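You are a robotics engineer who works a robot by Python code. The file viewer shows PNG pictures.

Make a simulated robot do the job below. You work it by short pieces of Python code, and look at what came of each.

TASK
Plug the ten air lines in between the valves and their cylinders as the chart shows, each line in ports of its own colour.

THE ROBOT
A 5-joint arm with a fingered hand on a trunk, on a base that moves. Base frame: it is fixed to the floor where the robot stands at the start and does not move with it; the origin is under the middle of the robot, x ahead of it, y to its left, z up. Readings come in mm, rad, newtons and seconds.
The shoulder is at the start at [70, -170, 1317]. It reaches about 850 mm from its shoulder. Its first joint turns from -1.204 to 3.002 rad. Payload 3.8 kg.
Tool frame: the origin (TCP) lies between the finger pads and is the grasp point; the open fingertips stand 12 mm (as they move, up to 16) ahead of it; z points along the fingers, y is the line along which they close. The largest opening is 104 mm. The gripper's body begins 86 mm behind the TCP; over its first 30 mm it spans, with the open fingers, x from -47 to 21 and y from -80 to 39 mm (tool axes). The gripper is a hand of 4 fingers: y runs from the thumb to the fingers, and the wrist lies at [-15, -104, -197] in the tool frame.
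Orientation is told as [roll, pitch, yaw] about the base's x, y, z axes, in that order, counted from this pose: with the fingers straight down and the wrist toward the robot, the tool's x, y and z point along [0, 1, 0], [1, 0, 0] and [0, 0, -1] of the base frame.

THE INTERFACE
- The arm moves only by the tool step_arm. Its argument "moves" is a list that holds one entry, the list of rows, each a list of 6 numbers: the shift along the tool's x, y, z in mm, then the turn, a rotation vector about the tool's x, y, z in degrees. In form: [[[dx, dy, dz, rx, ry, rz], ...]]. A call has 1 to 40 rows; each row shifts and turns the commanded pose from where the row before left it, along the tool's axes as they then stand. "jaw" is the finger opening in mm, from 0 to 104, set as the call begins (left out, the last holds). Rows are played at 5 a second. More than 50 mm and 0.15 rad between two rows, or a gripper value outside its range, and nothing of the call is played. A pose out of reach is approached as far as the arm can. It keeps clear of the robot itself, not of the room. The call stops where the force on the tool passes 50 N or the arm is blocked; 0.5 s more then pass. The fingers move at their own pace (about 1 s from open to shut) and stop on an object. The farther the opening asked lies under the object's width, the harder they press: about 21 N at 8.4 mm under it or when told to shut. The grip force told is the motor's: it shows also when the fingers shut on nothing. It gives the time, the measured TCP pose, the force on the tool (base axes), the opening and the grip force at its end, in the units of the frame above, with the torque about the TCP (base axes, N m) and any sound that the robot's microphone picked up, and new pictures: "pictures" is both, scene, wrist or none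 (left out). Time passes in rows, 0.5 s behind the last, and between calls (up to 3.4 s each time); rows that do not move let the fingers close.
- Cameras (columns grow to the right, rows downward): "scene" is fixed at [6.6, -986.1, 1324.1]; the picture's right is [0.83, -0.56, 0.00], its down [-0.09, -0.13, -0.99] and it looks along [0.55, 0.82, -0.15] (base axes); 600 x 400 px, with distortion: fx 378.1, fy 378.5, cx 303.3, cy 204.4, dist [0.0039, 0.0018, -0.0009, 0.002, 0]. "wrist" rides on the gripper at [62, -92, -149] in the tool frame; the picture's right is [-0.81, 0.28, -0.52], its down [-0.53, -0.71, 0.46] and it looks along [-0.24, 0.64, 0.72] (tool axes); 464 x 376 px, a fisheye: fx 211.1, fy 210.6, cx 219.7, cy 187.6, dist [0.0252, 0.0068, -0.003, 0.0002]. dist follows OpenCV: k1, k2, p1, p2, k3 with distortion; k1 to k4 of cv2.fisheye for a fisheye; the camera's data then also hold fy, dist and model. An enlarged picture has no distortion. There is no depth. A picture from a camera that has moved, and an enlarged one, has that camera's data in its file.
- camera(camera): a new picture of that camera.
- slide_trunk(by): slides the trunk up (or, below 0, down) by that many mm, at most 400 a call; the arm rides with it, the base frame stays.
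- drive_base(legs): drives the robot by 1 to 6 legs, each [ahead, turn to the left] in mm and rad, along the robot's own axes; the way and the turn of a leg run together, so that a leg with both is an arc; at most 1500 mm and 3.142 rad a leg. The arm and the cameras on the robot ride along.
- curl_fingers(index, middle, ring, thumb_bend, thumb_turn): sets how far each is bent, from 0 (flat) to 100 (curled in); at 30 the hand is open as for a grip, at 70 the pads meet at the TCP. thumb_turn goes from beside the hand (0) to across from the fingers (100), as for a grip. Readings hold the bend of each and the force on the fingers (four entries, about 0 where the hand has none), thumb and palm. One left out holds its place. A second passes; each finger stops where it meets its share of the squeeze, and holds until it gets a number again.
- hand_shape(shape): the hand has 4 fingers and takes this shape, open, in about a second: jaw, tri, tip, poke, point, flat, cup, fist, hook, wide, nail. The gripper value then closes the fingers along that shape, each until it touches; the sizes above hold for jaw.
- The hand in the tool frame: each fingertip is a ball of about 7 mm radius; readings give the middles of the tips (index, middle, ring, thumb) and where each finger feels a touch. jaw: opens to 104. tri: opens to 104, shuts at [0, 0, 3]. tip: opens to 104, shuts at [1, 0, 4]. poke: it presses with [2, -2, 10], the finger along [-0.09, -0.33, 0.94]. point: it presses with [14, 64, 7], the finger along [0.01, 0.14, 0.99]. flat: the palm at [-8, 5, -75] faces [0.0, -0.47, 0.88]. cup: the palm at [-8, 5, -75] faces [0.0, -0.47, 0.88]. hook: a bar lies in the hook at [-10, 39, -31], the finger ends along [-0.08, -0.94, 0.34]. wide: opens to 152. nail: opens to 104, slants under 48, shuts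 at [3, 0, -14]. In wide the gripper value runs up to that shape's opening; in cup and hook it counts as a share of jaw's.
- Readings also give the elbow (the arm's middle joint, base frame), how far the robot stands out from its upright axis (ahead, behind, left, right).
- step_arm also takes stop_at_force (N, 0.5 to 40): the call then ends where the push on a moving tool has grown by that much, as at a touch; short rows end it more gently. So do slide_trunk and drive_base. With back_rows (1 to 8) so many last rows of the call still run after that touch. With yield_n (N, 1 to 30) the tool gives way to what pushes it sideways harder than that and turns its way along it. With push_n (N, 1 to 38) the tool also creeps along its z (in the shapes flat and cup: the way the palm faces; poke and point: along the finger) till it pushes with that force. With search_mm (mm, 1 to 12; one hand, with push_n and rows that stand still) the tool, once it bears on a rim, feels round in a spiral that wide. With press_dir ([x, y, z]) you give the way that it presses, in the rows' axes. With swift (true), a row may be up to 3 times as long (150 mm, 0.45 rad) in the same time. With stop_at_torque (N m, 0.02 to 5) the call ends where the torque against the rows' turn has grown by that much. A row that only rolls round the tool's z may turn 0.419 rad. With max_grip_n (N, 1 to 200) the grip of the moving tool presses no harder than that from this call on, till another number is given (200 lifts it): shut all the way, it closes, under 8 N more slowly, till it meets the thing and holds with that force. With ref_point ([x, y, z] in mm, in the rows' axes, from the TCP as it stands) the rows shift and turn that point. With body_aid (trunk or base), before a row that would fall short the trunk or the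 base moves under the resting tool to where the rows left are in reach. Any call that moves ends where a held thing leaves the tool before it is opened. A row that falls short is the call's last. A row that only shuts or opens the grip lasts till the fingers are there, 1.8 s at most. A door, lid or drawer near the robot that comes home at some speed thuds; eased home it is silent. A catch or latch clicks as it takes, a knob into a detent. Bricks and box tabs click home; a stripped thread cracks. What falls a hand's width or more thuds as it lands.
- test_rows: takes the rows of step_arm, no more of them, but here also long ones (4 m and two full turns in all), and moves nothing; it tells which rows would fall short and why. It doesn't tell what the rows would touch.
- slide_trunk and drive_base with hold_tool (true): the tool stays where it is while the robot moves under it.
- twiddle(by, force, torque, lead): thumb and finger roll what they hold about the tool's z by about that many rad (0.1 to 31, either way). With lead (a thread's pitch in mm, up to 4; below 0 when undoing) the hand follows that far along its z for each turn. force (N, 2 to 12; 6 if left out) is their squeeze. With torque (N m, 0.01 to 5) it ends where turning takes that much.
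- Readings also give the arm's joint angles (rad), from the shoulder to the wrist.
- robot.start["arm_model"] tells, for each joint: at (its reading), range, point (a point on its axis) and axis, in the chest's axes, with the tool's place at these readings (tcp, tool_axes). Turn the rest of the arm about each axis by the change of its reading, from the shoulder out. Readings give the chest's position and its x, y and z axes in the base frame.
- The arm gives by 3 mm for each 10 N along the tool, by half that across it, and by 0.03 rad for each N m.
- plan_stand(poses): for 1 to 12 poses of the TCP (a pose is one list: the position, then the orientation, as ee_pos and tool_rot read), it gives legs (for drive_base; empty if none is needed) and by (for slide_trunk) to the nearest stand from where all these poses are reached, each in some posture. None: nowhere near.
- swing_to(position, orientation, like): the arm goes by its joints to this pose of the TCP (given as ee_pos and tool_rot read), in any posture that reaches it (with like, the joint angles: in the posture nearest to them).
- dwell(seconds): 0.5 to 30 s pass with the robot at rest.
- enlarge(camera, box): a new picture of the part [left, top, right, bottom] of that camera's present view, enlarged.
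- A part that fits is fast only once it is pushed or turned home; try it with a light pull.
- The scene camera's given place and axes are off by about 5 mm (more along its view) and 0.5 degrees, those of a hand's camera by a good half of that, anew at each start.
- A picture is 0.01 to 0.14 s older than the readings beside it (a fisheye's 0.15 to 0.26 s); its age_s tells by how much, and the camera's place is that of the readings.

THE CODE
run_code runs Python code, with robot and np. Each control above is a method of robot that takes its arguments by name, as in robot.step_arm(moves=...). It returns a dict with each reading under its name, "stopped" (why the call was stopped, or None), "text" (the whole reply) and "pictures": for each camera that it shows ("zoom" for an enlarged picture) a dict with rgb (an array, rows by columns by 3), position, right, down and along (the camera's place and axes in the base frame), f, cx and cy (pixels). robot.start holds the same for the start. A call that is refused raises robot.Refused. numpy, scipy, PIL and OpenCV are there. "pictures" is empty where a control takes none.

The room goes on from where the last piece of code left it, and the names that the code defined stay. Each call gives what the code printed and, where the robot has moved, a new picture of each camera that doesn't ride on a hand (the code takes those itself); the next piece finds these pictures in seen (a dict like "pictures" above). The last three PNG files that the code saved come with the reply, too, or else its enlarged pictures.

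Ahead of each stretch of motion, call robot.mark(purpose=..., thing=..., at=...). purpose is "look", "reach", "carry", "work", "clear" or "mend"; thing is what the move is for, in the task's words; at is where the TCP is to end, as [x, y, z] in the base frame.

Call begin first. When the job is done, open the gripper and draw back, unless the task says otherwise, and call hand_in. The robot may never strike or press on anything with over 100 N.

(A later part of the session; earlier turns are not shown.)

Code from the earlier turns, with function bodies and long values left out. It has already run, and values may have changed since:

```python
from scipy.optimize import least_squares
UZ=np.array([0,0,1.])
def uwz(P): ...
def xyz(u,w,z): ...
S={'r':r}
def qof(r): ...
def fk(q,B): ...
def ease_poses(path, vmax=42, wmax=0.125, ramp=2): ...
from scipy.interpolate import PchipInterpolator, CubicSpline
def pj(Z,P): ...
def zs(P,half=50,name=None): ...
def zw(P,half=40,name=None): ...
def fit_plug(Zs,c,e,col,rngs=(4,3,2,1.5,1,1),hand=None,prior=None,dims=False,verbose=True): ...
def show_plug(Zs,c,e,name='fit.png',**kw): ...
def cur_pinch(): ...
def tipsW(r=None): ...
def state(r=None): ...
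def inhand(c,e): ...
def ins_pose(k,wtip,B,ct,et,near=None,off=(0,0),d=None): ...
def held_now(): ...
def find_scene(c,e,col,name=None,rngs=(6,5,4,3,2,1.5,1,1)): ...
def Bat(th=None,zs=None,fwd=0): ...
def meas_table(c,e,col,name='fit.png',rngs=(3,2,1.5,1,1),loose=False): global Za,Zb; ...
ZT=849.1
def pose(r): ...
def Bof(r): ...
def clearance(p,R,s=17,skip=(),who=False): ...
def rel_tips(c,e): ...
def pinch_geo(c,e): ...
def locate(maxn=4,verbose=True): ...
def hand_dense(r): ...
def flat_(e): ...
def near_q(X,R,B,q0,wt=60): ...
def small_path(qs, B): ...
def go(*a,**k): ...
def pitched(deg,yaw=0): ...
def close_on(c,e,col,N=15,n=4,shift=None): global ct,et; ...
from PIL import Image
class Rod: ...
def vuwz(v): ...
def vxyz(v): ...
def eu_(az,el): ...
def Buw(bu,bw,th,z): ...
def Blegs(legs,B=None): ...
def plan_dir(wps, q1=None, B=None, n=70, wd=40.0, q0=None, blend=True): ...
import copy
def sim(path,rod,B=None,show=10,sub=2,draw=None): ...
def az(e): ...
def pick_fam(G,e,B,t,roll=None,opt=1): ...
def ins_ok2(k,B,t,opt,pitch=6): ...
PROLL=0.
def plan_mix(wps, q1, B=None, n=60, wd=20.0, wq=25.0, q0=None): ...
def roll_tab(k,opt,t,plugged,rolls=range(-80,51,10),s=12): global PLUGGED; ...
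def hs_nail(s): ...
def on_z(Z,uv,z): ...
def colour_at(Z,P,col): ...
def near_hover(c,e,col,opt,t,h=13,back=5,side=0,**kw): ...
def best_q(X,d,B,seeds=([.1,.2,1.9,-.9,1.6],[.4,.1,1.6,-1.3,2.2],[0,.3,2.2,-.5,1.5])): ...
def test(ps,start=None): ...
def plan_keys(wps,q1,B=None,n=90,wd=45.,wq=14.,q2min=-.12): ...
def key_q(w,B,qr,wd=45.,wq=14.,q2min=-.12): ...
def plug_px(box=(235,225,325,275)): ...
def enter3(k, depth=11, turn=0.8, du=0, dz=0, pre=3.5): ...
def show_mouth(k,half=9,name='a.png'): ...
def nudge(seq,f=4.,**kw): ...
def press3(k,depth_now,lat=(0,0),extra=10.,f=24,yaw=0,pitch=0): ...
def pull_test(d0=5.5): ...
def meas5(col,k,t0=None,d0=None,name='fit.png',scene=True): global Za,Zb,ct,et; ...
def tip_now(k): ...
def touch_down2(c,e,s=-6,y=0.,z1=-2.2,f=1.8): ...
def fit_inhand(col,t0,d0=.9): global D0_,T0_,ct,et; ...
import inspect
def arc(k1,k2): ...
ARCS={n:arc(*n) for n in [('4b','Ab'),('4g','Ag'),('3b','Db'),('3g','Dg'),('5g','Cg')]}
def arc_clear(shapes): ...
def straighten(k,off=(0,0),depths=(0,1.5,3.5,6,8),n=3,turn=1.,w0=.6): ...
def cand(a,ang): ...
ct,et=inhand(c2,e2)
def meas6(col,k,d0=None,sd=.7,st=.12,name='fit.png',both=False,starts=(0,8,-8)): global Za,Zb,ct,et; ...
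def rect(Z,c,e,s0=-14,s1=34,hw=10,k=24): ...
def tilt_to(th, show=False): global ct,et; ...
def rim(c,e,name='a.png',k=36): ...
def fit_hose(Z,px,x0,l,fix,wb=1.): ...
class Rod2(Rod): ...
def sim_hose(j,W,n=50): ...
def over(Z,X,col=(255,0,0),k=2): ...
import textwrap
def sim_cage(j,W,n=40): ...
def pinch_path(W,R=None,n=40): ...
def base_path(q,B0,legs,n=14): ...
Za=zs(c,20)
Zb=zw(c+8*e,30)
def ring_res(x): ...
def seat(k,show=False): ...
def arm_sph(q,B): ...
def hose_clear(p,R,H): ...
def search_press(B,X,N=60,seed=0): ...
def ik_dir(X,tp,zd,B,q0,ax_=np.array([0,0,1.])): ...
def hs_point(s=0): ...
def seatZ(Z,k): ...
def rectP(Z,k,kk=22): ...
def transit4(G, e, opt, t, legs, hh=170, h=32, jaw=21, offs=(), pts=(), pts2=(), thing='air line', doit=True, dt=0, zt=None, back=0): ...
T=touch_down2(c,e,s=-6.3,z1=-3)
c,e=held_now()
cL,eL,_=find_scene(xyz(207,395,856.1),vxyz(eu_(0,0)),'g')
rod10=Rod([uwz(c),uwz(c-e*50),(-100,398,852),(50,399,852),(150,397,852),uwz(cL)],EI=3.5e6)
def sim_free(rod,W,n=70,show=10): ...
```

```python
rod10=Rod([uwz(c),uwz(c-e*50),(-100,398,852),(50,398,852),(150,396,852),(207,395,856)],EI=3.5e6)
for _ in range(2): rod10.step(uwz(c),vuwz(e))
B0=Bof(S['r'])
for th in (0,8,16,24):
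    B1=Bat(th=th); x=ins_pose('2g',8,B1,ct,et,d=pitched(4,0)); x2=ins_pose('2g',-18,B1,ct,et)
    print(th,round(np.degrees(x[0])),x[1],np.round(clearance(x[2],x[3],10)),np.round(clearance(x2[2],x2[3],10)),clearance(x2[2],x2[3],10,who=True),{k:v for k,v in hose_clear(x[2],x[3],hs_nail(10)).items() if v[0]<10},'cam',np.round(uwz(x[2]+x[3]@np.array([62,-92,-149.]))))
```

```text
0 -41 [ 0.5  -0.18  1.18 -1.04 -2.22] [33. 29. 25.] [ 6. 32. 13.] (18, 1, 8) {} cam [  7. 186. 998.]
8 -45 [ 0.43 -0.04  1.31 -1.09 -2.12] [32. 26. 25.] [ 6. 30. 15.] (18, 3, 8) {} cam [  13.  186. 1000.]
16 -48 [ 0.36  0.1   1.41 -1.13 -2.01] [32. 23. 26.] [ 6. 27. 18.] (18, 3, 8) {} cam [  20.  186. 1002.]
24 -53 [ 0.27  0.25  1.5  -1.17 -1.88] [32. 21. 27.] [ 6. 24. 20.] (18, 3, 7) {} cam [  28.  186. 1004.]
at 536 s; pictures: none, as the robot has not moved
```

```python
def hose_path(path,s=10):
    best={}
    for i,(p,R) in enumerate(path[::2]):
        for k,v in hose_clear(p,R,hs_nail(s)).items():
            if k not in best or v[0]<best[k][0]: best[k]=v+(2*i,)
    print('   hand-hose',{k:v for k,v in best.items() if v[0]<15})
legs=[(0,np.radians(12)-B0[2])]; B1=Blegs(legs,B0)
qa=key_q((-272,350,1040,195,18),B0,qof(S['r']))
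pa=plan_mix([(-275,388,905,187,5)],qa,B0,n=30); ro=sim(pa,rod10,B0,show=2)
pb,Bs=base_path(qa,B0,legs); plan_dir.Q=[qa]*len(pb); ro=sim(pb,ro,B1,show=2); rodM=ro; hose_path(pb)
x=ins_pose('2g',9,B1,ct,et,d=pitched(4,0)); q5=x[1]
pc=plan_mix([(44,75,1000,255,16),(47,48,945,266,8)],q5,B1,n=30,q0=qa); pc=[fk(q,B1) for q in plan_dir.Q]; ro=sim(pc,ro,B1,show=5); hose_path(pc)
ps=ease_poses(pa,vmax=26,wmax=.1,ramp=3); print(test(ps))
```

```text
[-272.  350. 1040.] [-0.93 -0.18  0.33] [-0.1   0.21  2.12 -0.66 -0.97]
   [-275, 394, 856] az,el -174 0 M(y,z) [5, 3] far ([205, 395, 856], -1) q [-0.13, 0.19, 1.74, -0.61, -0.83] elbow z 1015
   [-274, 378, 953] az,el -170 10 M(y,z) [3, 13] far ([189, 395, 856], 0) q [-0.16, 0.22, 1.99, -0.65, -0.89] elbow z 1018
   [-272, 350, 1040] az,el -169 19 M(y,z) [-1, 14] far ([161, 394, 856], 3) q [-0.1, 0.21, 2.12, -0.66, -0.97] elbow z 1016
   max M [ 5. 14.] hose-arm 129
[[-306, 390, 856], [-306, 388, 877], [-305, 385, 898], [-305, 382, 918], [-305, 378, 938], [-304, 373, 959], [-304, 368, 979], [-303, 362, 998], [-302, 356, 1018], [-301, 349, 1037]]
min clr wall 309 table 2 plugs 99 tip w min 345 z min 856
   [-272, 350, 1040] az,el -169 19 M(y,z) [-2, 15] far ([160, 394, 856], 3) q [-0.1, 0.21, 2.12, -0.66, -0.97] elbow z 1016
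   [-134, 216, 1040] az,el -150 19 M(y,z) [-26, 21] far ([184, 400, 856], -1) q [-0.1, 0.21, 2.12, -0.66, -0.97] elbow z 1016
   [14, 142, 1040] az,el -134 19 M(y,z) [-31, 21] far ([199, 428, 856], 4) q [-0.1, 0.21, 2.12, -0.66, -0.97] elbow z 1016
   max M [32. 22.] hose-arm 113
[[-300, 345, 1050], [-283, 321, 1050], [-265, 299, 1050], [-246, 278, 1050], [-225, 257, 1050], [-204, 237, 1050], [-182, 219, 1050], [-159, 201, 1050], [-135, 185, 1050], [-111, 170, 1050], [-85, 156, 1050], [-59, 143, 1050], [-33, 131, 1050], [-6, 121, 1050]]
min clr wall 122 table 154 plugs 99 tip w min 121 z min 1050
   hand-hose {}
   [14, 142, 1040] az,el -134 19 M(y,z) [-28, 22] far ([198, 439, 847], 14) q [-0.1, 0.21, 2.12, -0.66, -0.97] elbow z 1016
   [32, 109, 1028] az,el -130 20 M(y,z) [-14, 6] far ([122, 486, 775], 88) q [0.02, 0.11, 2.0, -0.73, -1.18] elbow z 1013
   [42, 82, 1007] az,el -119 22 M(y,z) [-11, 6] far ([127, 484, 779], 84) q [0.13, 0.05, 1.88, -0.86, -1.46] elbow z 1017
   [46, 61, 978] az,el -106 18 M(y,z) [1, 5] far ([128, 469, 774], 80) q [0.23, 0.03, 1.73, -1.0, -1.73] elbow z 1026
   [47, 46, 939] az,el -95 10 M(y,z) [10, 2] far ([133, 475, 778], 77) q [0.33, 0.03, 1.54, -1.1, -1.95] elbow z 1038
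   [46, 40, 904] az,el -90 3 M(y,z) [11, 2] far ([142, 491, 810], 72) q [0.39, 0.03, 1.37, -1.11, -2.07] elbow z 1047
   max M [28. 22.] hose-arm 120
[[-6, 121, 1050], [4, 103, 1046], [13, 87, 1039], [21, 71, 1030], [28, 57, 1019], [33, 45, 1006], [38, 33, 988], [41, 23, 967], [44, 16, 945], [45, 11, 922]]
min clr wall 33 table 24 plugs 22 tip w min 9 z min 906
   hand-hose {}
every row is in reach
fingertips at the last pose, as now bent (base frame): [[559.0, -362.0, 1040.0], [527.0, -337.0, 1066.0], [523.0, -340.0, 1084.0], [536.0, -372.0, 1037.0]]
at 536 s; pictures: scene
```

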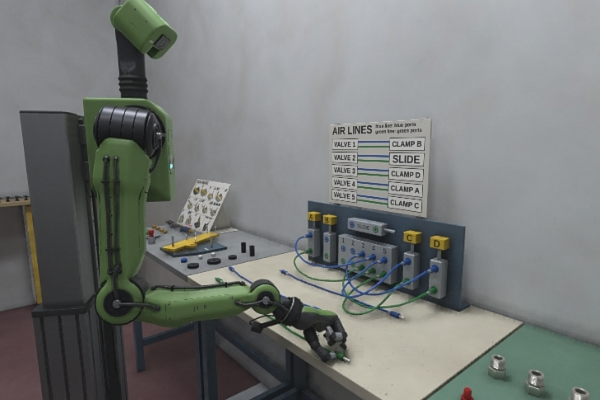

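```python
RIDGE=[ARCS[('4b','Ab')][3:-3]]
def ground(x):
    g=np.full(len(x),ZT)
    for a in RIDGE:
        xa=np.concatenate([a[:-1]+(a[1:]-a[:-1])*f for f in (0,.33,.67)]); D=((x[:,None,:2]-xa[None,:,:2])**2).sum(2); g=np.maximum(g,(xa[None,:,2]-7-.012*D).max(1))
    g[:3]=ZT; return g
src=inspect.getsource(Rod.step) if not hasattr(Rod,'step0') else src0
src0=src; Rod.step0=Rod.step if not hasattr(Rod,'step0') else Rod.step0
s3=textwrap.dedent(src0).replace("def step(","def step3(").replace("pen=ZT+s.r-x[:,2]","GZ=ground(x); pen=GZ+s.r-x[:,2]")
exec(s3); Rod.step=step3
def carry3(qa_w,via,legs,k,wps,rod,d,wtip=9,show=(2,2,5)):
    B0=Bof(S['r']); B1=Blegs(legs,B0); qa=key_q(qa_w,B0,qof(S['r']))
    pa=plan_mix(via,qa,B0,n=30); ro=sim(pa,rod,B0,show=show[0])
    pb,Bs=base_path(qa,B0,legs); plan_dir.Q=[qa]*len(pb); ro=sim(pb,ro,B1,show=show[1]); rodM=ro; hose_path(pb)
    x=ins_pose(k,wtip,B1,ct,et,d=d); plan_mix(wps,x[1],B1,n=30,q0=qa); pc=[fk(q,B1) for q in plan_dir.Q]; ro=sim(pc,ro,B1,show=show[2]); hose_path(pc); print(np.round(ro.x[::3]).astype(int).tolist())
    return pa,rodM,x
legs=[(0,np.radians(8)-B0[2])]
pa,rodM,x=carry3((-190,310,1130,205,35),[(-268,388,905,187,6)],legs,'2g',[(50,90,1110,258,32),(47,52,975,266,12)],rod10,pitched(5,0))
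```

```text
[-203.  314. 1130.] [-0.88 -0.32  0.34] [ 0.1  -0.13  2.35 -1.18 -1.42]
   [-275, 394, 856] az,el -174 0 M(y,z) [5, 3] far ([205, 395, 856], -1) q [-0.13, 0.19, 1.74, -0.61, -0.83] elbow z 1015
   [-247, 367, 1000] az,el -165 12 M(y,z) [7, 15] far ([202, 395, 856], 0) q [-0.1, 0.12, 2.15, -0.94, -1.13] elbow z 1011
   [-203, 314, 1130] az,el -160 19 M(y,z) [3, 19] far ([180, 392, 860], 8) q [0.1, -0.13, 2.35, -1.18, -1.42] elbow z 1017
   max M [ 8. 19.] hose-arm 129
[[-306, 390, 856], [-302, 387, 887], [-296, 381, 917], [-290, 375, 947], [-283, 367, 977], [-276, 359, 1007], [-267, 349, 1036], [-258, 338, 1065], [-248, 327, 1093], [-237, 314, 1122]]
min clr wall 286 table 2 plugs 99 tip w min 305 z min 856
   [-203, 314, 1130] az,el -160 19 M(y,z) [2, 19] far ([180, 392, 860], 7) q [0.1, -0.13, 2.35, -1.18, -1.42] elbow z 1017
   [-75, 215, 1130] az,el -143 19 M(y,z) [-15, 27] far ([181, 392, 856], 15) q [0.1, -0.13, 2.35, -1.18, -1.42] elbow z 1017
   [53, 161, 1130] az,el -129 19 M(y,z) [-27, 26] far ([184, 395, 856], 16) q [0.1, -0.13, 2.35, -1.18, -1.42] elbow z 1017
   max M [27. 27.] hose-arm 126
[[-230, 305, 1140], [-213, 287, 1140], [-195, 270, 1140], [-177, 254, 1140], [-158, 239, 1140], [-139, 224, 1140], [-119, 210, 1140], [-98, 197, 1140], [-77, 185, 1140], [-55, 174, 1140], [-33, 164, 1140], [-11, 155, 1140], [12, 146, 1140], [35, 139, 1140]]
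min clr wall 156 table 257 plugs 99 tip w min 139 z min 1140
   hand-hose {}
   [53, 161, 1130] az,el -129 19 M(y,z) [-26, 26] far ([184, 396, 856], 17) q [0.1, -0.13, 2.35, -1.18, -1.42] elbow z 1017
   [51, 105, 1119] az,el -119 26 M(y,z) [-1, 26] far ([187, 414, 856], 47) q [0.22, -0.1, 2.14, -1.14, -1.64] elbow z 1026
   [49, 77, 1088] az,el -110 26 M(y,z) [7, 23] far ([188, 419, 856], 55) q [0.27, -0.08, 1.99, -1.12, -1.79] elbow z 1031
   [48, 61, 1023] az,el -101 19 M(y,z) [2, 26] far ([195, 430, 847], 55) q [0.3, -0.06, 1.78, -1.14, -1.92] elbow z 1035
   [47, 48, 957] az,el -94 11 M(y,z) [-14, 3] far ([210, 447, 853], 49) q [0.36, -0.05, 1.54, -1.13, -2.04] elbow z 1043
   [46, 40, 904] az,el -90 4 M(y,z) [-84, -63] far ([207, 441, 823], 42) q [0.42, -0.04, 1.32, -1.07, -2.12] elbow z 1052
   max M [84. 63.] hose-arm 80
[[35, 139, 1140], [36, 108, 1139], [37, 81, 1132], [39, 63, 1123], [40, 51, 1102], [41, 41, 1071], [42, 33, 1033], [43, 25, 996], [44, 18, 962], [45, 12, 929]]
min clr wall 34 table 24 plugs 22 tip w min 9 z min 906
   hand-hose {}
[[46, 40, 904], [46, 97, 915], [50, 146, 935], [59, 199, 931], [73, 248, 913], [91, 294, 891], [115, 338, 870], [146, 380, 854], [183, 418, 852], [213, 446, 813]]
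at 536 s; pictures: none, as the robot has not moved
```

```python
def lying(pts):
    ro=Rod([tuple(p)+(856 if i in (0,len(pts)-1) else 853,) for i,p in enumerate(pts)],EI=3.5e6); e0=(ro.x[0]-ro.x[1]); e0[2]=0; e0/=np.linalg.norm(e0); ro.step0(ro.x[0].copy(),e0); return ro
rod9=lying([(-147,366),(-100,366),(50,371),(200,372),(290,370),(335,369)])
print('L9r -> 2g'); sim_free(rod9,[(-145,360,905,187,5),(-130,320,1040,195,18),(-30,220,1040,212,18),(50,165,1040,225,18),(48,80,1010,255,18),(46,50,950,266,8),(46,38,905,270,4)],show=7)
rodx=lying([(207,395),(160,396),(0,400),(-150,408),(-230,413),(-275,414)])
print('L10l -> Bg'); sim_free(rodx,[(210,390,905,-3,4),(220,320,1020,-20,12),(205,180,1030,-50,15),(185,80,1000,-80,12),(180,50,945,-87,7),(180,38,905,-90,4)],show=7)
roll_tab('Bg',1,15,['2g'],rolls=range(-70,41,10)); roll_tab('Bg',1,15,['2g','1g'],rolls=range(-70,41,10)); roll_tab('1g',-1,46,['2g','Bg'],rolls=range(-70,11,10))
```

```text
L9r -> 2g
   [-147, 366, 856, 180, 0] M 5 far ([334, 369, 856], -1)
   [-142, 352, 955, 190, 10] M 19 far ([321, 369, 856], 0)
   [-131, 322, 1040, 195, 18] M 22 far ([301, 369, 856], 3)
   [-77, 261, 1040, 205, 18] M 34 far ([305, 369, 856], 3)
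   [8, 199, 1040, 216, 18] M 38 far ([329, 372, 856], -5)
   [50, 136, 1035, 235, 18] M 29 far ([342, 381, 856], -1)
   [47, 64, 986, 261, 14] M 27 far ([343, 383, 856], 32)
   [46, 38, 905, 270, 4] M 92 far ([335, 377, 857], 34)
   [[46, 38, 905], [50, 96, 913], [70, 142, 932], [101, 187, 929], [136, 225, 914], [174, 259, 896], [214, 291, 880], [256, 323, 867], [300, 353, 860], [345, 385, 856]]
L10l -> Bg
   [207, 395, 856, -1, 0] M 5 far ([-274, 414, 856], 177)
   [212, 382, 935, -5, 6] M 18 far ([-257, 413, 856], 176)
   [219, 338, 1010, -16, 11] M 24 far ([-222, 410, 856], 173)
   [217, 276, 1026, -29, 14] M 25 far ([-203, 406, 856], 167)
   [207, 193, 1030, -47, 15] M 26 far ([-178, 396, 856], 159)
   [192, 116, 1018, -69, 14] M 30 far ([-148, 382, 856], 153)
   [181, 62, 974, -84, 10] M 34 far ([-130, 372, 856], 148)
   [180, 38, 905, -90, 4] M 146 far ([-116, 364, 857], 147)
   [[180, 38, 905], [176, 94, 919], [155, 139, 938], [124, 183, 933], [88, 220, 918], [49, 253, 899], [8, 283, 882], [-36, 313, 868], [-81, 342, 860], [-127, 371, 856]]
Bg A 15 ['2g'] -70:9/-11 -60:9/-11 -50:9/-10 -40:9/-7 -30:10/-11 -20:10/-5 -10:-10/8 0:-20/20 10:-5/33 20:9/42 30:9/51 40:8/58
Bg A 15 ['2g', '1g'] -70:9/-11 -60:9/-11 -50:9/-10 -40:9/-7 -30:10/-11 -20:10/-5 -10:-10/8 0:-20/20 10:-5/28 20:9/25 30:9/23 40:8/16
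1g B 46 ['2g', 'Bg'] -70:10/-5 -60:9/2 -50:8/12 -40:7/19 -30:6/12 -20:5/6 -10:4/1 0:2/-4 10:2/-6
at 536 s; pictures: none, as the robot has not moved
```

```python
c9r,e9r,Z=find_scene(xyz(-147,366,856.1),vxyz(eu_(180,0)),'g',name='fit.png'); print(az(e9r))
G=c9r-6.3*flat_(e9r)
for dth,fwd in ((0,0),(6,0),(12,0),(18,0),(0,-50),(10,-60),(20,-60),(20,-110)):
    row=[]
    for z in (1280,1350):
        B=Blegs([(fwd,np.radians(dth))]); B[3]=z; s_=pick_fam(G+UZ,flat_(e9r),B,47,0,-1); row.append(('y%3.0f %s'%(s_[0][0],np.round(s_[0][1],2).tolist()) if s_ else '.'))
    print(dth,fwd,np.round(uwz(np.r_[B[:2],0])[:2]),row)
ro=sim_free(rod10,[(-275,402,858,186,1),(-275,410,856,186,0)],n=10,show=1); print(np.round(ro.x[5:10]))
```

```text
fit c [ 516.17 -247.35  856.1 ] uwz [-141.61  369.86  856.1 ] e(u,w,z) [-0.946, -0.323, -0.001] n [16] med 0.12 sd [0.76 0.95 0.3  1.66 0.89]
-161.1
0 0 [202. 700.] ['y -0 [-0.27, -0.18, 2.11, -0.85, -1.27]', 'y -1 [-0.28, -0.15, 1.87, -0.6, -1.23]']
6 0 [202. 700.] ['y  2 [-0.31, -0.01, 2.15, -0.85, -1.08]', 'y  2 [-0.32, -0.01, 1.91, -0.6, -1.07]']
12 0 [202. 700.] ['y  6 [-0.38, 0.17, 2.19, -0.82, -0.87]', 'y  6 [-0.39, 0.14, 1.95, -0.57, -0.91]']
18 0 [202. 700.] ['y 11 [-0.49, 0.4, 2.22, -0.74, -0.63]', 'y 12 [-0.47, 0.3, 1.97, -0.51, -0.74]']
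0 -50 [226. 743.] ['y  1 [-0.12, -0.15, 1.98, -0.87, -1.23]', 'y -0 [-0.13, -0.12, 1.74, -0.62, -1.21]']
10 -60 [227. 754.] ['y  3 [-0.17, 0.1, 2.03, -0.87, -0.94]', 'y  4 [-0.18, 0.08, 1.8, -0.62, -0.96]']
20 -60 [222. 756.] ['y  9 [-0.32, 0.4, 2.1, -0.81, -0.6]', 'y 10 [-0.32, 0.32, 1.86, -0.57, -0.69]']
20 -110 [238. 803.] ['y  6 [-0.16, 0.35, 1.97, -0.85, -0.65]', 'y  8 [-0.16, 0.29, 1.74, -0.6, -0.72]']
   [-275, 394, 856, -174, 1] M 7 far ([205, 395, 856], -1)
   [-275, 410, 856, -174, 0] M 11 far ([205, 395, 856], 0)
   [[-275, 410, 856], [-215, 415, 855], [-161, 413, 853], [-107, 408, 852], [-53, 403, 852], [1, 399, 852], [55, 397, 852], [109, 396, 852], [163, 395, 854], [218, 395, 857]]
[[-179.  414.  854.]
 [-161.  413.  853.]
 [-143.  411.  853.]
 [-125.  410.  852.]
 [-107.  408.  852.]]
at 536 s; pictures: fit.png
```

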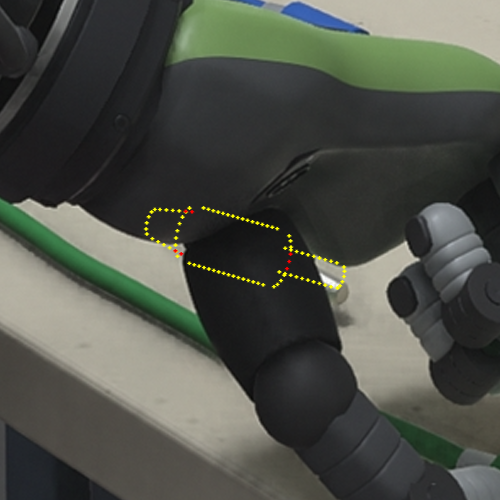

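```python
c9r=xyz(-147,366,856.1); e9r=vxyz(eu_(179,0)); G=c9r-6.3*e9r
for dth,fwd in ((0,0),(8,0),(0,-80),(0,-160),(-10,-160),(0,50),(8,50),(50,0),(70,0),(60,-100)):
    row=[]
    for z in (1150,1220,1280,1350):
        B=Blegs([(fwd,np.radians(dth))]); B[3]=z; s_=pick_fam(G+UZ,e9r,B,45,0,-1); row.append(('y%3.0f %s'%(s_[0][0],np.round(s_[0][1][1:3],2).tolist()) if s_ else '.'))
    print(dth,fwd,np.round(uwz(np.r_[B[:2],0])[:2]),row)
for ro_ in (-10,0,10):
    for t in (38,42,47):
        s_=pick_fam(G+UZ,e9r,Bof(S['r']),t,ro_,-1); print(ro_,t,[round(x[0]) for x in s_],end='; ')
```

```text
0 0 [202. 700.] ['y 22 [-0.19, 2.43]', 'y 20 [-0.18, 2.27]', 'y 19 [-0.16, 2.09]', 'y 18 [-0.14, 1.86]']
8 0 [202. 700.] ['.', 'y 21 [0.06, 2.33]', 'y 22 [0.06, 2.16]', 'y 22 [0.05, 1.92]']
0 -80 [241. 770.] ['y 22 [-0.14, 2.17]', 'y 21 [-0.13, 2.02]', 'y 20 [-0.12, 1.87]', 'y 19 [-0.1, 1.64]']
0 -160 [280. 839.] ['y 21 [-0.11, 1.87]', 'y 20 [-0.1, 1.73]', 'y 20 [-0.09, 1.57]', 'y 19 [-0.08, 1.33]']
-10 -160 [292. 832.] ['y 23 [-0.3, 1.74]', 'y 21 [-0.28, 1.61]', 'y 19 [-0.26, 1.45]', 'y 18 [-0.23, 1.19]']
0 50 [178. 656.] ['.', 'y 19 [-0.24, 2.39]', 'y 18 [-0.2, 2.21]', 'y 17 [-0.16, 1.97]']
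8 50 [181. 655.] ['.', 'y 22 [0.06, 2.45]', 'y 22 [0.05, 2.26]', 'y 23 [0.04, 2.02]']
50 0 [202. 700.] ['.', '.', '.', '.']
70 0 [202. 700.] ['.', '.', '.', 'y-37 [0.78, 1.96]']
60 -100 [201. 795.] ['.', '.', 'y-31 [0.93, 2.01]', '.']
-10 38 [24]; -10 42 [25]; -10 47 [26]; 0 38 [15]; 0 42 [17]; 0 47 [19]; 10 38 [9]; 10 42 [11]; 10 47 [13];
at 536 s; pictures: none, as the robot has not moved
```

```python
B=Bat(th=-21)
for ro_ in (0,4,8):
    y_,q=pick_fam(G+UZ,e9r,B,45,ro_,-1)[0]; p_,R_=fk(q,B); H=hs_nail(21); C=p_+H[:,:3]@R_.T
    print(ro_,round(y_,1),q,'bottoms over table: index tip, DIP, thumb tip, knuckle, camera',np.round((C[:,2]-H[:,3]-ZT)[[0,1,6,7,27]],1))
print(PROLL)
```

```text
0 19.1 [-0.26 -0.09  1.88 -0.65 -1.14] bottoms over table: index tip, DIP, thumb tip, knuckle, camera [ 0.7  0.5  0.7  4.2 45.8]
4 16.8 [-0.28 -0.09  1.86 -0.57 -1.07] bottoms over table: index tip, DIP, thumb tip, knuckle, camera [ 1.8  2.8 -0.5  1.4 38.7]
8 14.8 [-0.29 -0.09  1.85 -0.48 -1.02] bottoms over table: index tip, DIP, thumb tip, knuckle, camera [ 2.9  5.2 -1.7 -1.4 31.4]
0.0
at 536 s; pictures: none, as the robot has not moved
```

```python
B=Bof(S['r']); pth=pinch_path([uwz(cur_pinch())+[0,8,1.5],uwz(cur_pinch())+[0,17,.5]],n=8); ps=ease_poses(pth,vmax=7,ramp=1)
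robot.mark(purpose='carry',thing='front green air line, aside to make room for the thumb',at=[float(v) for v in ps[-1][0]])
r=go(ps); state(); assert r['stopped'] is None
PROLL=3.
transit4(G,e9r,-1,45,[(0,np.radians(4))],hh=62,h=30,offs=[(0,0,3),(3,0,25),(20,-6,55)],thing='green air line')
c,e=meas_table(c9r,e9r,'g'); print(az(e),rel_tips(c,e).round(1).tolist())
Zw=zw(c,80); Image.fromarray(over(Zw,[])).save('b.png')
```

```text
t 537.5 stop: None uwz [-280.65  410.97  851.44] F(u,w,z) [-0.62 -1.04  2.1 ] w 9.1 gf 7.0 q [-0.18  0.22  1.77 -0.6  -0.79] zs 1350.2 {}
   err(u,w,z) [-0.6   2.91  0.39] deg [-0.06  0.04  0.07] 4 rows
   tips [3.6, 10.8, -13.9] [2.9, -14.1, -15.5] ff [9.9, 0.0, 0.0, 0.0, 8.7, 0.0] bend [74.0, 100.0, 100.0, 50.0, 100.0] touch [[2.9, 6.0, -10.4], None, None, [1.2, -7.5, -10.4]] T [0.02, 0.03, -0.03]
   pick t 45.0 yaw 18.5 [-0.28 -0.05  1.87 -0.58 -1.04]
    [[-269, 413, 859], [-267, 413, 879], [-261, 411, 898], [-249, 407, 914]]
min clr wall 357 table 3 plugs 99
    [[-249, 407, 914], [-232, 404, 915], [-214, 400, 916], [-197, 397, 917], [-179, 394, 917], [-163, 391, 918]]
min clr wall 342 table 58 plugs 99
   Q [-0.28 -0.06  1.98 -0.81 -1.05] [-0.19  0.2   2.08 -0.8  -0.81]
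sweep clr [318.  63.  99.] from [-174.  387.  910.] to [-151.  362.  910.]
t 539.9 stop: None uwz [-261.16  402.03  903.17] F(u,w,z) [0.44 0.35 0.1 ] w 20.7 gf 0.1 q [-0.19  0.2   1.98 -0.81 -0.81] zs 1350.2 {}
   err(u,w,z) [-0.57 -2.85 -3.21] deg [-0.09 -0.01  0.01] 5 rows
t 541.1 stop: None uwz [-173.36  386.11  910.94] F(u,w,z) [0.26 0.57 0.2 ] w 20.7 gf 0.0 q [-0.27 -0.06  2.09 -0.81 -1.05] zs 1350.3 {}
   err(u,w,z) [1.72 1.19 2.4 ] deg [0.02 0.18 0.07] 4 rows
t 542.1 stop: None uwz [-151.13  360.58  910.86] F(u,w,z) [-0.49  0.15  0.2 ] w 20.7 gf 0.2 q [-0.27 -0.06  2.09 -0.81 -1.05] zs 1350.2 {}
   B [148.724, 57.714, -0.331, 1350.673]
   pick t 45.0 yaw 18.5 [-0.28 -0.05  1.87 -0.58 -1.04]
t 543.2 stop: None uwz [-152.2   359.81  876.49] F(u,w,z) [-0.46  0.35  0.5 ] w 20.7 gf 0.0 q [-0.29 -0.05  1.98 -0.68 -1.05] zs 1350.3 {}
   err(u,w,z) [-0.73 -1.92 -1.65] deg [-0.19 -0.23  0.04] 3 rows
   locate ['2g', '2b', 'Sg', '1g'] corr(u,w,z) [0.24 0.21 0.42] res 0.24 read- [-0.   1.9  1.1] fk- [0.6 1.6 0.7]
  fit c [ 520.78 -252.53  855.7 ] uwz [-147.27  365.85  855.7 ] e(u,w,z) [-1.0, 0.008, -0.002] n [68, 59] med 0.19 sd [0.12 0.15 0.1  0.31 0.25]
179.5 [[-12.5, 18.4, 29.6], [-1.6, -17.0, 29.4]]
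at 543 s; pictures: scene, fit.png, b.png
```

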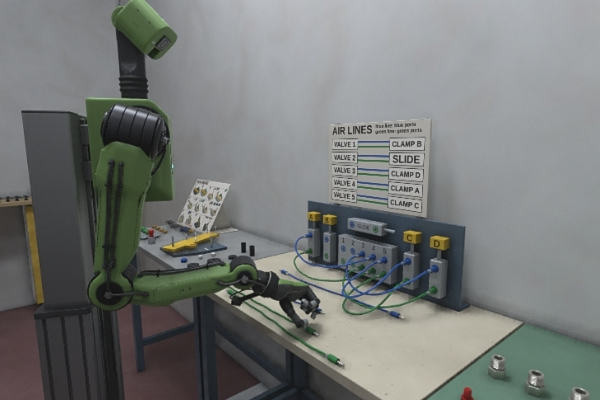

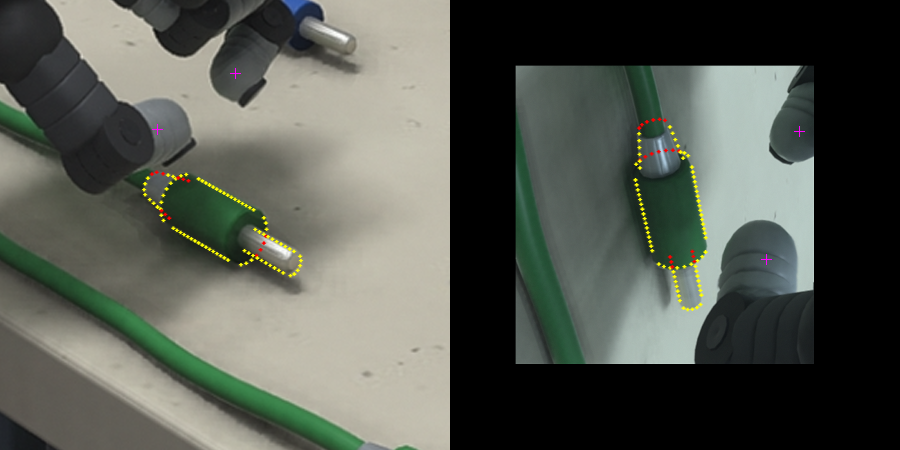

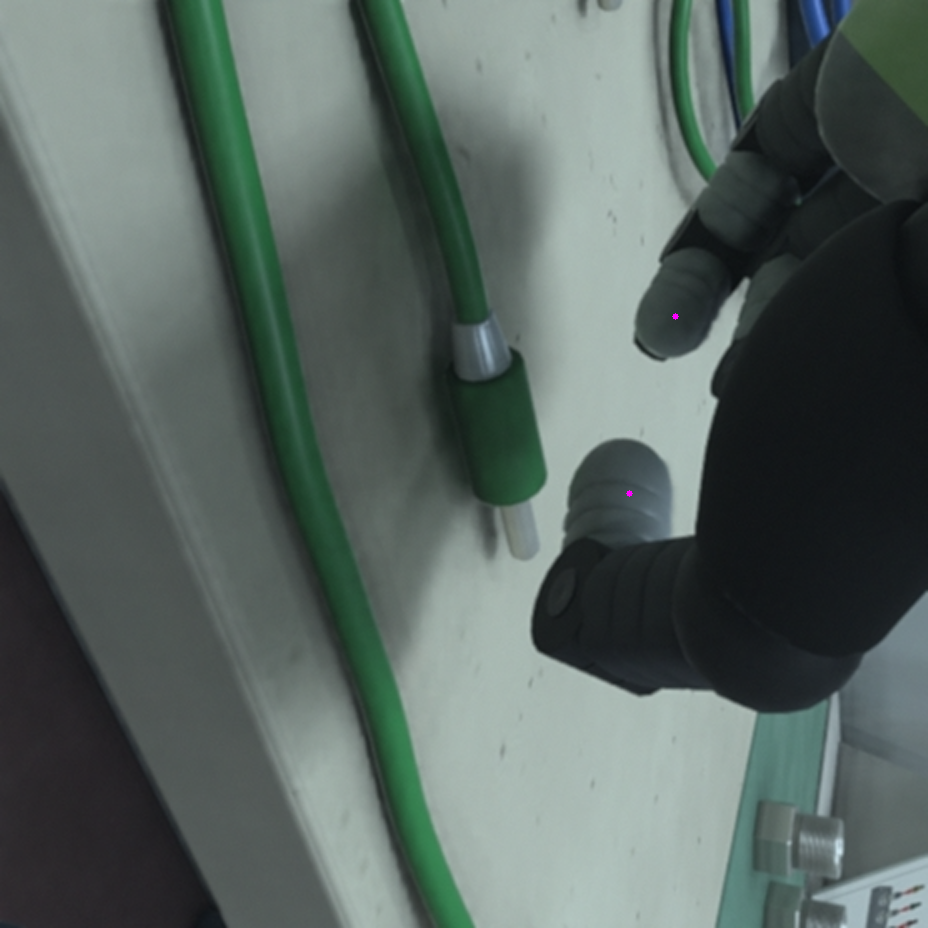

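```python
def to_plane(Z,uv,z):
    f=lambda x:pj(Z,xyz(x[0],x[1],z))-np.array(uv); return least_squares(f,uwz(cur_pinch())[:2]).x
hw=[to_plane(Zw,np.array(p)/2-.5,852) for p in ((258,330),(293,450),(335,560))]; print(np.round(hw))
if min(h[1] for h in hw)>404:
    T=touch_down2(c,e,s=-5.5,y=.7,z1=-3)
    if abs(T[:,1].mean())<3 and T[:,2].mean()<3.5:
        c,e=close_on(c,e,'g',N=16,n=5)
```

```text
[[ -99.  412.]
 [-116.  413.]
 [-136.  412.]]
t 545.9 stop: stopped in row 11: the force on the tool changed by as much as was asked; the commanded pose now lies on the row's line, as far along as the tool got uwz [-153.3   360.66  850.51] F(u,w,z) [0.23 0.28 0.1 ] w 20.7 gf 0.0 q [-0.28 -0.04  1.88 -0.59 -1.04] zs 1350.2 {}
   err(u,w,z) [0.3  0.49 5.55] deg [-0.1   0.17  0.05] 13 rows
   tips [3.4, 17.8, -14.2] [1.8, -16.9, -14.5] ff [0.0, 0.0, 0.1, 0.0, 0.5, 0.1] bend [72.0, 93.0, 95.0, 50.0, 100.0] touch [None, None, None, [7.9, -12.7, -7.8]] T [-0.02, 0.04, 0.03]
   locate ['2g', 'Sg', '1g', '1b'] corr(u,w,z) [-0.13  0.21 -0.67] res 0.14 read- [ 0.5  0.7 -0.2] fk- [1.3 2.  0.2]
   tips [[-11.0, 17.6, 2.6], [0.6, -15.1, 2.2]]
t 547.6 stop: None uwz [-153.32  360.78  850.73] F(u,w,z) [0.62 0.13 0.8 ] w 10.2 gf 6.7 q [-0.28 -0.04  1.88 -0.58 -1.04] zs 1350.2 {}
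   err(u,w,z) [ 0.24 -0.2   0.88] deg [ 0.02 -0.02  0.03] 5 rows
   tips [2.7, 10.9, -14.3] [2.0, -13.6, -15.1] ff [5.8, 0.0, 0.0, 0.0, 6.3, 0.0] bend [74.0, 100.0, 100.0, 50.0, 100.0] touch [[2.5, 5.9, -12.2], None, None, [1.0, -8.3, -9.8]] T [0.0, 0.0, 0.01]
   locate ['2g', 'Sg', '1g', '1b'] corr(u,w,z) [-0.06 -0.04 -0.47] res 0.08 read- [ 0.2  0.6 -0.5] fk- [1.7 1.8 0.8]
  fit c [ 522.87 -252.22  856.14] uwz [-147.19  363.73  856.14] e(u,w,z) [-0.977, -0.211, 0.038] n [59, 31] med 0.1 sd [0.2  0.24 0.13 0.45 0.25]
   s,y,d [-5.   1.2  3. ] et [-0.73 -0.09  0.68] [[-6.1, 10.8, 3.1], [-3.9, -13.6, 2.8]]
at 548 s; pictures: scene, fit.png
```

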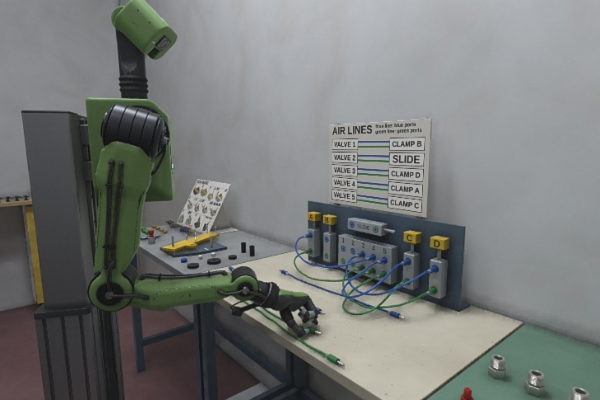

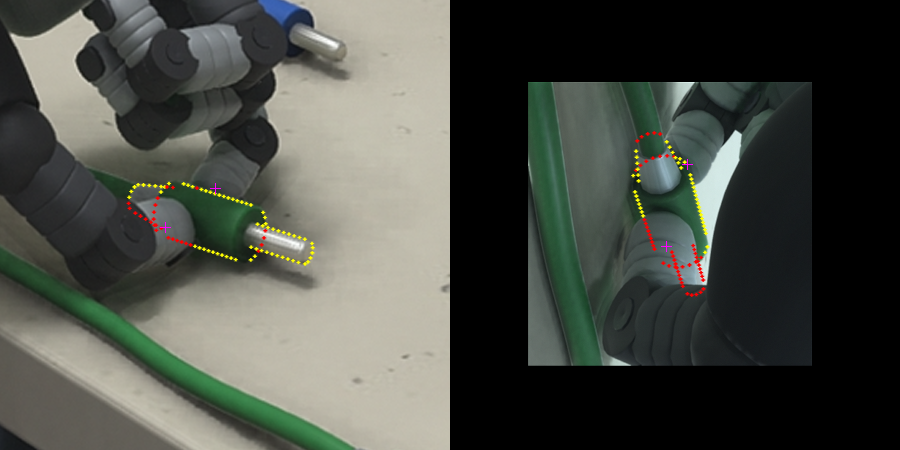

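```python
B=Bof(S['r']); R=pose(S['r'])[1]; X=cur_pinch(); q=qof(S['r']); a_=np.cross(UZ,flat_(e))
q1_=near_q(X-flat_(e)*1.8+a_*1.0-UZ*.6,R,B,q); q2_=near_q(X-flat_(e)*2+a_*1.2-UZ*2.0,R,B,q)
ps=small_path([q,q1_,q2_,q2_],B); r=go(ps,jaw=17); state(); locate(); print(rel_tips(c,e).round(1).tolist())
c,e=close_on(c,e,'g',N=17,n=6)
```

```text
t 549.0 stop: None uwz [-149.4   360.12  848.89] F(u,w,z) [0.54 0.34 2.2 ] w 17.2 gf 0.0 q [-0.28 -0.05  1.88 -0.58 -1.04] zs 1350.3 {}
   err(u,w,z) [1.85 0.09 0.63] deg [ 0.06 -0.16  0.13] 4 rows
   tips [3.0, 15.1, -14.4] [3.0, -17.3, -15.3] ff [0.0, 0.1, 0.0, 0.0, 2.2, 0.0] bend [73.0, 100.0, 100.0, 50.0, 100.0] touch [None, None, None, [7.3, -13.1, -8.0]] T [-0.03, 0.01, 0.02]
   locate ['2g', 'Sg', '1g', '1b'] corr(u,w,z) [-1.4   0.43  0.21] res 0.16 read- [-0.   1.7  1.6] fk- [1.5 2.2 0.2]
[[-9.1, 15.5, 2.2], [-6.7, -16.8, 1.0]]
t 550.9 stop: None uwz [-149.28  360.26  848.94] F(u,w,z) [-0.03  0.61  2.4 ] w 10.2 gf 17.0 q [-0.28 -0.05  1.88 -0.58 -1.04] zs 1350.3 {}
   err(u,w,z) [ 1.88 -0.55 -0.26] deg [0.12 0.02 0.11] 6 rows
   tips [2.6, 11.0, -14.2] [0.6, -14.0, -14.7] ff [13.7, 0.0, 0.1, 0.1, 16.3, 0.1] bend [74.0, 100.0, 100.0, 50.0, 100.0] touch [[-0.1, 5.9, -10.0], None, None, [0.7, -8.7, -9.4]] T [0.03, 0.03, -0.03]
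   locate ['2g', 'Sg', '1g', '1b'] corr(u,w,z) [-1.3   0.44  0.19] res 0.17 read- [-0.   1.6  1.6] fk- [ 1.4  2.1 -0.2]
  fit c [ 526.94 -248.74  853.79] uwz [-144.17  359.31  853.79] e(u,w,z) [-0.98, -0.196, 0.015] n [52, 17] med 0.11 sd [0.43 0.58 0.3  0.66 0.35]
   s,y,d [-4.7  5.8  4.8] et [-0.71 -0.11  0.69] [[-6.6, 6.3, 4.3], [-2.8, -18.5, 4.7]]
at 551 s; pictures: scene, fit.png
```

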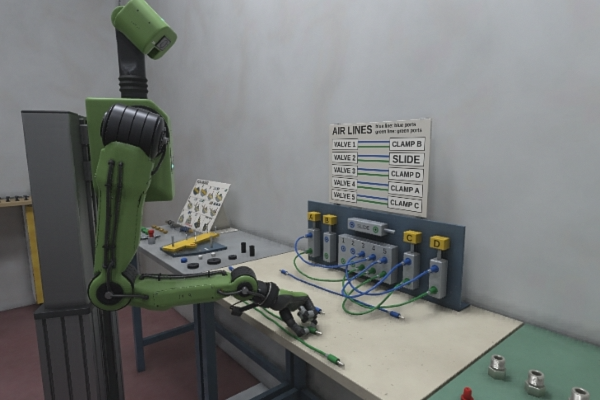

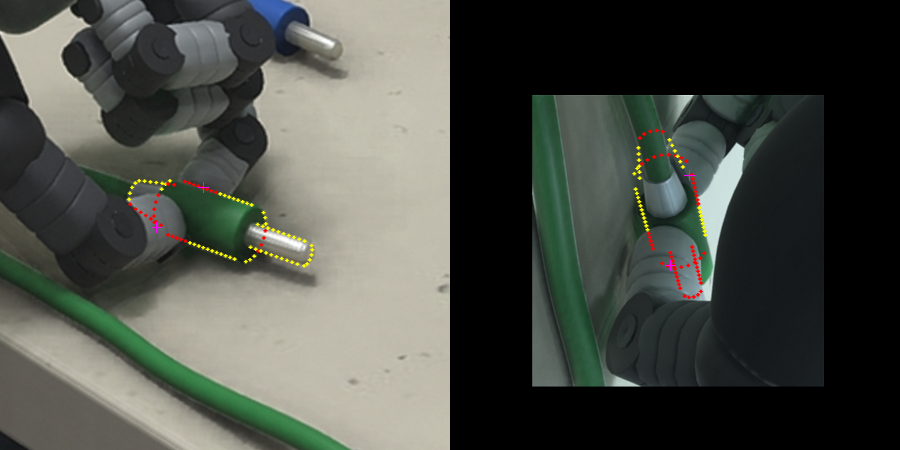

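```python
c0=tipsW().mean(0)+flat_(e)*8; c0[2]=856.1
c,e=meas_table(c0,flat_(e),'g',rngs=(2,1.5,1,1)); ct,et=inhand(c,e); print(np.round(pinch_geo(c,e),1),et)
rod9=Rod([uwz(c),uwz(c-e*50),(0,372,852),(200,372,852),(290,370,853),(335,369,856)],EI=3.5e6)
for _ in range(2): rod9.step0(uwz(c),vuwz(e))
B0=Bof(S['r']); legs=[(0,np.radians(8)-B0[2])]
pa,rodM,x=carry3((-172,305,1045,200,18),[(-150,358,905,192,5)],legs,'2g',[(48,80,1010,256,18),(47,50,950,266,8)],rod9,pitched(4,0))
```

```text
fit c [ 526.92 -248.67  853.71] uwz [-144.1   359.32  853.71] e(u,w,z) [-0.974, -0.224, 0.007] n [56, 18] med 0.09 sd [0.41 0.52 0.28 0.52 0.3 ]
[-4.9  5.7  4.8] [-0.71 -0.08  0.7 ]
    [-172.  305. 1045.] [-0.91 -0.26  0.32] [-0.14 -0.09  2.22 -0.77 -1.27]
   [-144, 359, 854] az,el -167 0 M(y,z) [10, 3] far ([335, 369, 856], -1) q [-0.28, -0.05, 1.88, -0.58, -1.04] elbow z 1016
   [-157, 349, 956] az,el -165 10 M(y,z) [6, 14] far ([305, 370, 856], -1) q [-0.29, -0.05, 2.14, -0.68, -1.15] elbow z 1017
   [-172, 305, 1045] az,el -164 18 M(y,z) [0, 16] far ([256, 368, 857], 5) q [-0.14, -0.09, 2.22, -0.77, -1.27] elbow z 1011
   max M [11. 16.] hose-arm 139
[[-174, 352, 854], [-176, 352, 876], [-179, 351, 898], [-181, 350, 919], [-184, 346, 940], [-186, 341, 961], [-189, 334, 982], [-192, 326, 1002], [-195, 316, 1022], [-198, 305, 1042]]
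min clr wall 274 table 2 plugs 99 tip w min 297 z min 854
   [-172, 305, 1045] az,el -164 18 M(y,z) [0, 16] far ([256, 368, 857], 5) q [-0.14, -0.09, 2.22, -0.77, -1.27] elbow z 1011
   [-61, 224, 1045] az,el -149 18 M(y,z) [-30, 19] far ([274, 369, 856], 1) q [-0.14, -0.09, 2.22, -0.77, -1.27] elbow z 1011
   [48, 179, 1045] az,el -137 18 M(y,z) [-40, 14] far ([296, 371, 856], -11) q [-0.14, -0.09, 2.22, -0.77, -1.27] elbow z 1011
   max M [40. 21.] hose-arm 122
[[-200, 297, 1055], [-185, 283, 1055], [-170, 269, 1055], [-154, 256, 1055], [-138, 243, 1055], [-121, 231, 1055], [-104, 220, 1055], [-86, 209, 1055], [-68, 199, 1055], [-50, 190, 1055], [-31, 181, 1055], [-12, 173, 1055], [7, 166, 1055], [27, 159, 1055]]
min clr wall 162 table 169 plugs 99 tip w min 159 z min 1055
   hand-hose {}
   [48, 179, 1045] az,el -137 18 M(y,z) [-39, 14] far ([297, 372, 856], -13) q [-0.14, -0.09, 2.22, -0.77, -1.27] elbow z 1011
   [48, 131, 1037] az,el -129 23 M(y,z) [-20, 18] far ([310, 390, 856], -2) q [0.02, -0.08, 2.07, -0.85, -1.43] elbow z 1012
   [48, 93, 1020] az,el -117 24 M(y,z) [-2, 15] far ([318, 405, 856], 20) q [0.15, -0.07, 1.91, -0.96, -1.65] elbow z 1020
   [48, 66, 991] az,el -105 20 M(y,z) [13, 10] far ([319, 406, 856], 32) q [0.27, -0.06, 1.74, -1.07, -1.85] elbow z 1032
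   [47, 48, 945] az,el -95 10 M(y,z) [6, -17] far ([319, 407, 856], 35) q [0.39, -0.05, 1.5, -1.16, -2.02] elbow z 1047
   [46, 40, 904] az,el -90 3 M(y,z) [-49, -66] far ([313, 402, 857], 40) q [0.46, -0.04, 1.29, -1.15, -2.12] elbow z 1060
   max M [49. 66.] hose-arm 95
[[27, 159, 1055], [28, 133, 1054], [30, 109, 1049], [33, 87, 1042], [35, 68, 1032], [38, 52, 1021], [40, 38, 1002], [42, 27, 977], [44, 18, 951], [45, 12, 925]]
min clr wall 32 table 31 plugs 17 tip w min 9 z min 906
   hand-hose {'3bDb': (14, 7, 49, 28)}
[[46, 40, 904], [50, 97, 914], [69, 144, 933], [98, 190, 930], [130, 230, 915], [165, 268, 897], [202, 304, 880], [241, 339, 867], [281, 374, 860], [323, 410, 856]]
at 551 s; pictures: fit.png
```

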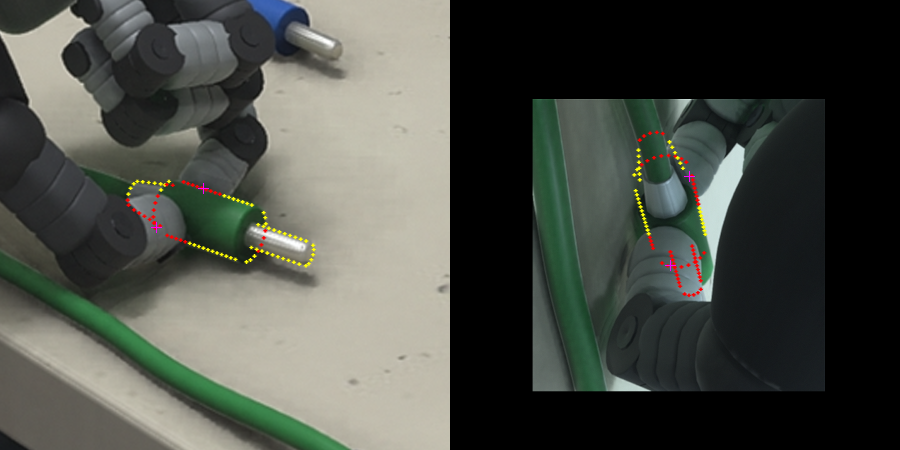

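```python
def meas_B(c,e,col,d0=1.8,sd=.7,wrist=False,name='fit.png',rngs=(3,2,1.5,1,1),extra=(),st=None):
    global ct,et,Za,Zb
    Za=zs(c,24); Zb=zw(c,32); hd=hand_dense(S['r']); t0=inhand(c,e)[1][2]
    def pr(c,e): s,y,d=pinch_geo(c,e); return np.array([(d-d0)/sd,(y-.3)/.3]+([] if st is None else [(inhand(c,e)[1][2]-t0)/st]))
    c,e=fit_plug([Za],c,e,col,hand=hd,prior=pr,rngs=rngs,verbose=False)
    if wrist: c,e=fit_plug([Za,Zb],c,e,col,hand=hd,prior=pr,rngs=(1.2,1,1),verbose=False)
    ct,et=inhand(c,e); print('   c',uwz(c),'e',np.round(vuwz(e),3),'et',et,'s,y,d',np.round(pinch_geo(c,e),1)); show_plug([Za,Zb],c,e,name=name,size=600,hand=hd,half_mm=42,extra=list(tipsW())+list(extra)); return c,e
c,e=meas_B(c0,flat_(e),'g')
rod9=Rod([uwz(c),uwz(c-e*50),(0,372,852),(200,372,852),(290,370,853),(335,369,856)],EI=3.5e6)
for _ in range(2): rod9.step0(uwz(c),vuwz(e))
legs=[(0,np.radians(2)-B0[2])]
pa,rodM,x=carry3((-150,335,1000,198,16),[(-147,361,900,192,5)],legs,'2g',[(35,130,1040,232,22),(48,72,1015,256,20),(47,50,950,266,8)],rod9,pitched(4,0))
```

```text
c [-149.25  363.91  857.14] e [-0.98 -0.21  0.02] et [-0.72 -0.09  0.69] s,y,d [-8.9  0.4  1.3]
    [-153.  336. 1000.] [-0.94 -0.26  0.22] [-0.24 -0.13  2.21 -0.77 -1.25]
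   [-149, 364, 857] az,el -167 1 M(y,z) [11, 4] far ([330, 369, 856], 0) q [-0.28, -0.05, 1.88, -0.58, -1.04] elbow z 1016
   [-148, 356, 931] az,el -165 6 M(y,z) [7, 14] far ([321, 369, 856], -2) q [-0.3, -0.09, 2.09, -0.68, -1.15] elbow z 1019
   [-153, 336, 1000] az,el -164 12 M(y,z) [4, 16] far ([295, 370, 856], 0) q [-0.24, -0.13, 2.21, -0.77, -1.25] elbow z 1016
   max M [11. 16.] hose-arm 135
[[-179, 357, 858], [-178, 357, 873], [-177, 355, 889], [-177, 354, 904], [-177, 352, 920], [-177, 349, 935], [-178, 345, 951], [-178, 341, 966], [-180, 337, 981], [-181, 332, 996]]
min clr wall 297 table 2 plugs 99 tip w min 328 z min 858
   [-153, 336, 1000] az,el -164 12 M(y,z) [3, 16] far ([295, 370, 856], 0) q [-0.24, -0.13, 2.21, -0.77, -1.25] elbow z 1016
   [-75, 274, 1000] az,el -153 12 M(y,z) [-18, 17] far ([329, 368, 856], -8) q [-0.24, -0.13, 2.21, -0.77, -1.25] elbow z 1016
   [1, 233, 1000] az,el -143 12 M(y,z) [-26, 14] far ([357, 369, 856], -19) q [-0.24, -0.13, 2.21, -0.77, -1.25] elbow z 1016
   max M [26. 19.] hose-arm 119
[[-182, 328, 1007], [-172, 317, 1007], [-161, 307, 1007], [-150, 297, 1007], [-138, 287, 1007], [-126, 278, 1007], [-114, 269, 1007], [-102, 260, 1007], [-89, 252, 1007], [-77, 244, 1007], [-64, 236, 1007], [-50, 229, 1007], [-37, 222, 1007], [-23, 215, 1007]]
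min clr wall 210 table 140 plugs 99 tip w min 215 z min 1007
   hand-hose {}
   [1, 233, 1000] az,el -143 12 M(y,z) [-25, 14] far ([359, 370, 856], -20) q [-0.24, -0.13, 2.21, -0.77, -1.25] elbow z 1016
   [22, 174, 1033] az,el -139 18 M(y,z) [-13, 17] far ([372, 379, 856], 1) q [-0.07, -0.21, 2.12, -0.81, -1.42] elbow z 1017
   [38, 119, 1039] az,el -128 23 M(y,z) [6, 15] far ([373, 381, 856], 31) q [0.11, -0.22, 1.97, -0.9, -1.64] elbow z 1024
   [48, 71, 1014] az,el -110 22 M(y,z) [21, 8] far ([363, 373, 856], 35) q [0.28, -0.2, 1.73, -1.03, -1.9] elbow z 1039
   [47, 52, 958] az,el -97 11 M(y,z) [22, -10] far ([360, 371, 856], 32) q [0.41, -0.16, 1.47, -1.14, -2.07] elbow z 1055
   [46, 40, 904] az,el -90 3 M(y,z) [-36, -70] far ([350, 365, 857], 32) q [0.51, -0.14, 1.19, -1.11, -2.18] elbow z 1071
   max M [36. 70.] hose-arm 94
[[-23, 215, 1007], [-12, 185, 1028], [0, 155, 1042], [10, 126, 1050], [20, 97, 1051], [31, 67, 1042], [38, 45, 1026], [41, 32, 999], [43, 22, 964], [45, 14, 930]]
min clr wall 35 table 27 plugs 21 tip w min 9 z min 906
   hand-hose {}
[[46, 40, 904], [51, 97, 913], [74, 142, 932], [107, 185, 928], [144, 221, 914], [184, 254, 896], [225, 284, 879], [269, 314, 867], [314, 343, 859], [361, 372, 856]]
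at 551 s; pictures: fit.png
```

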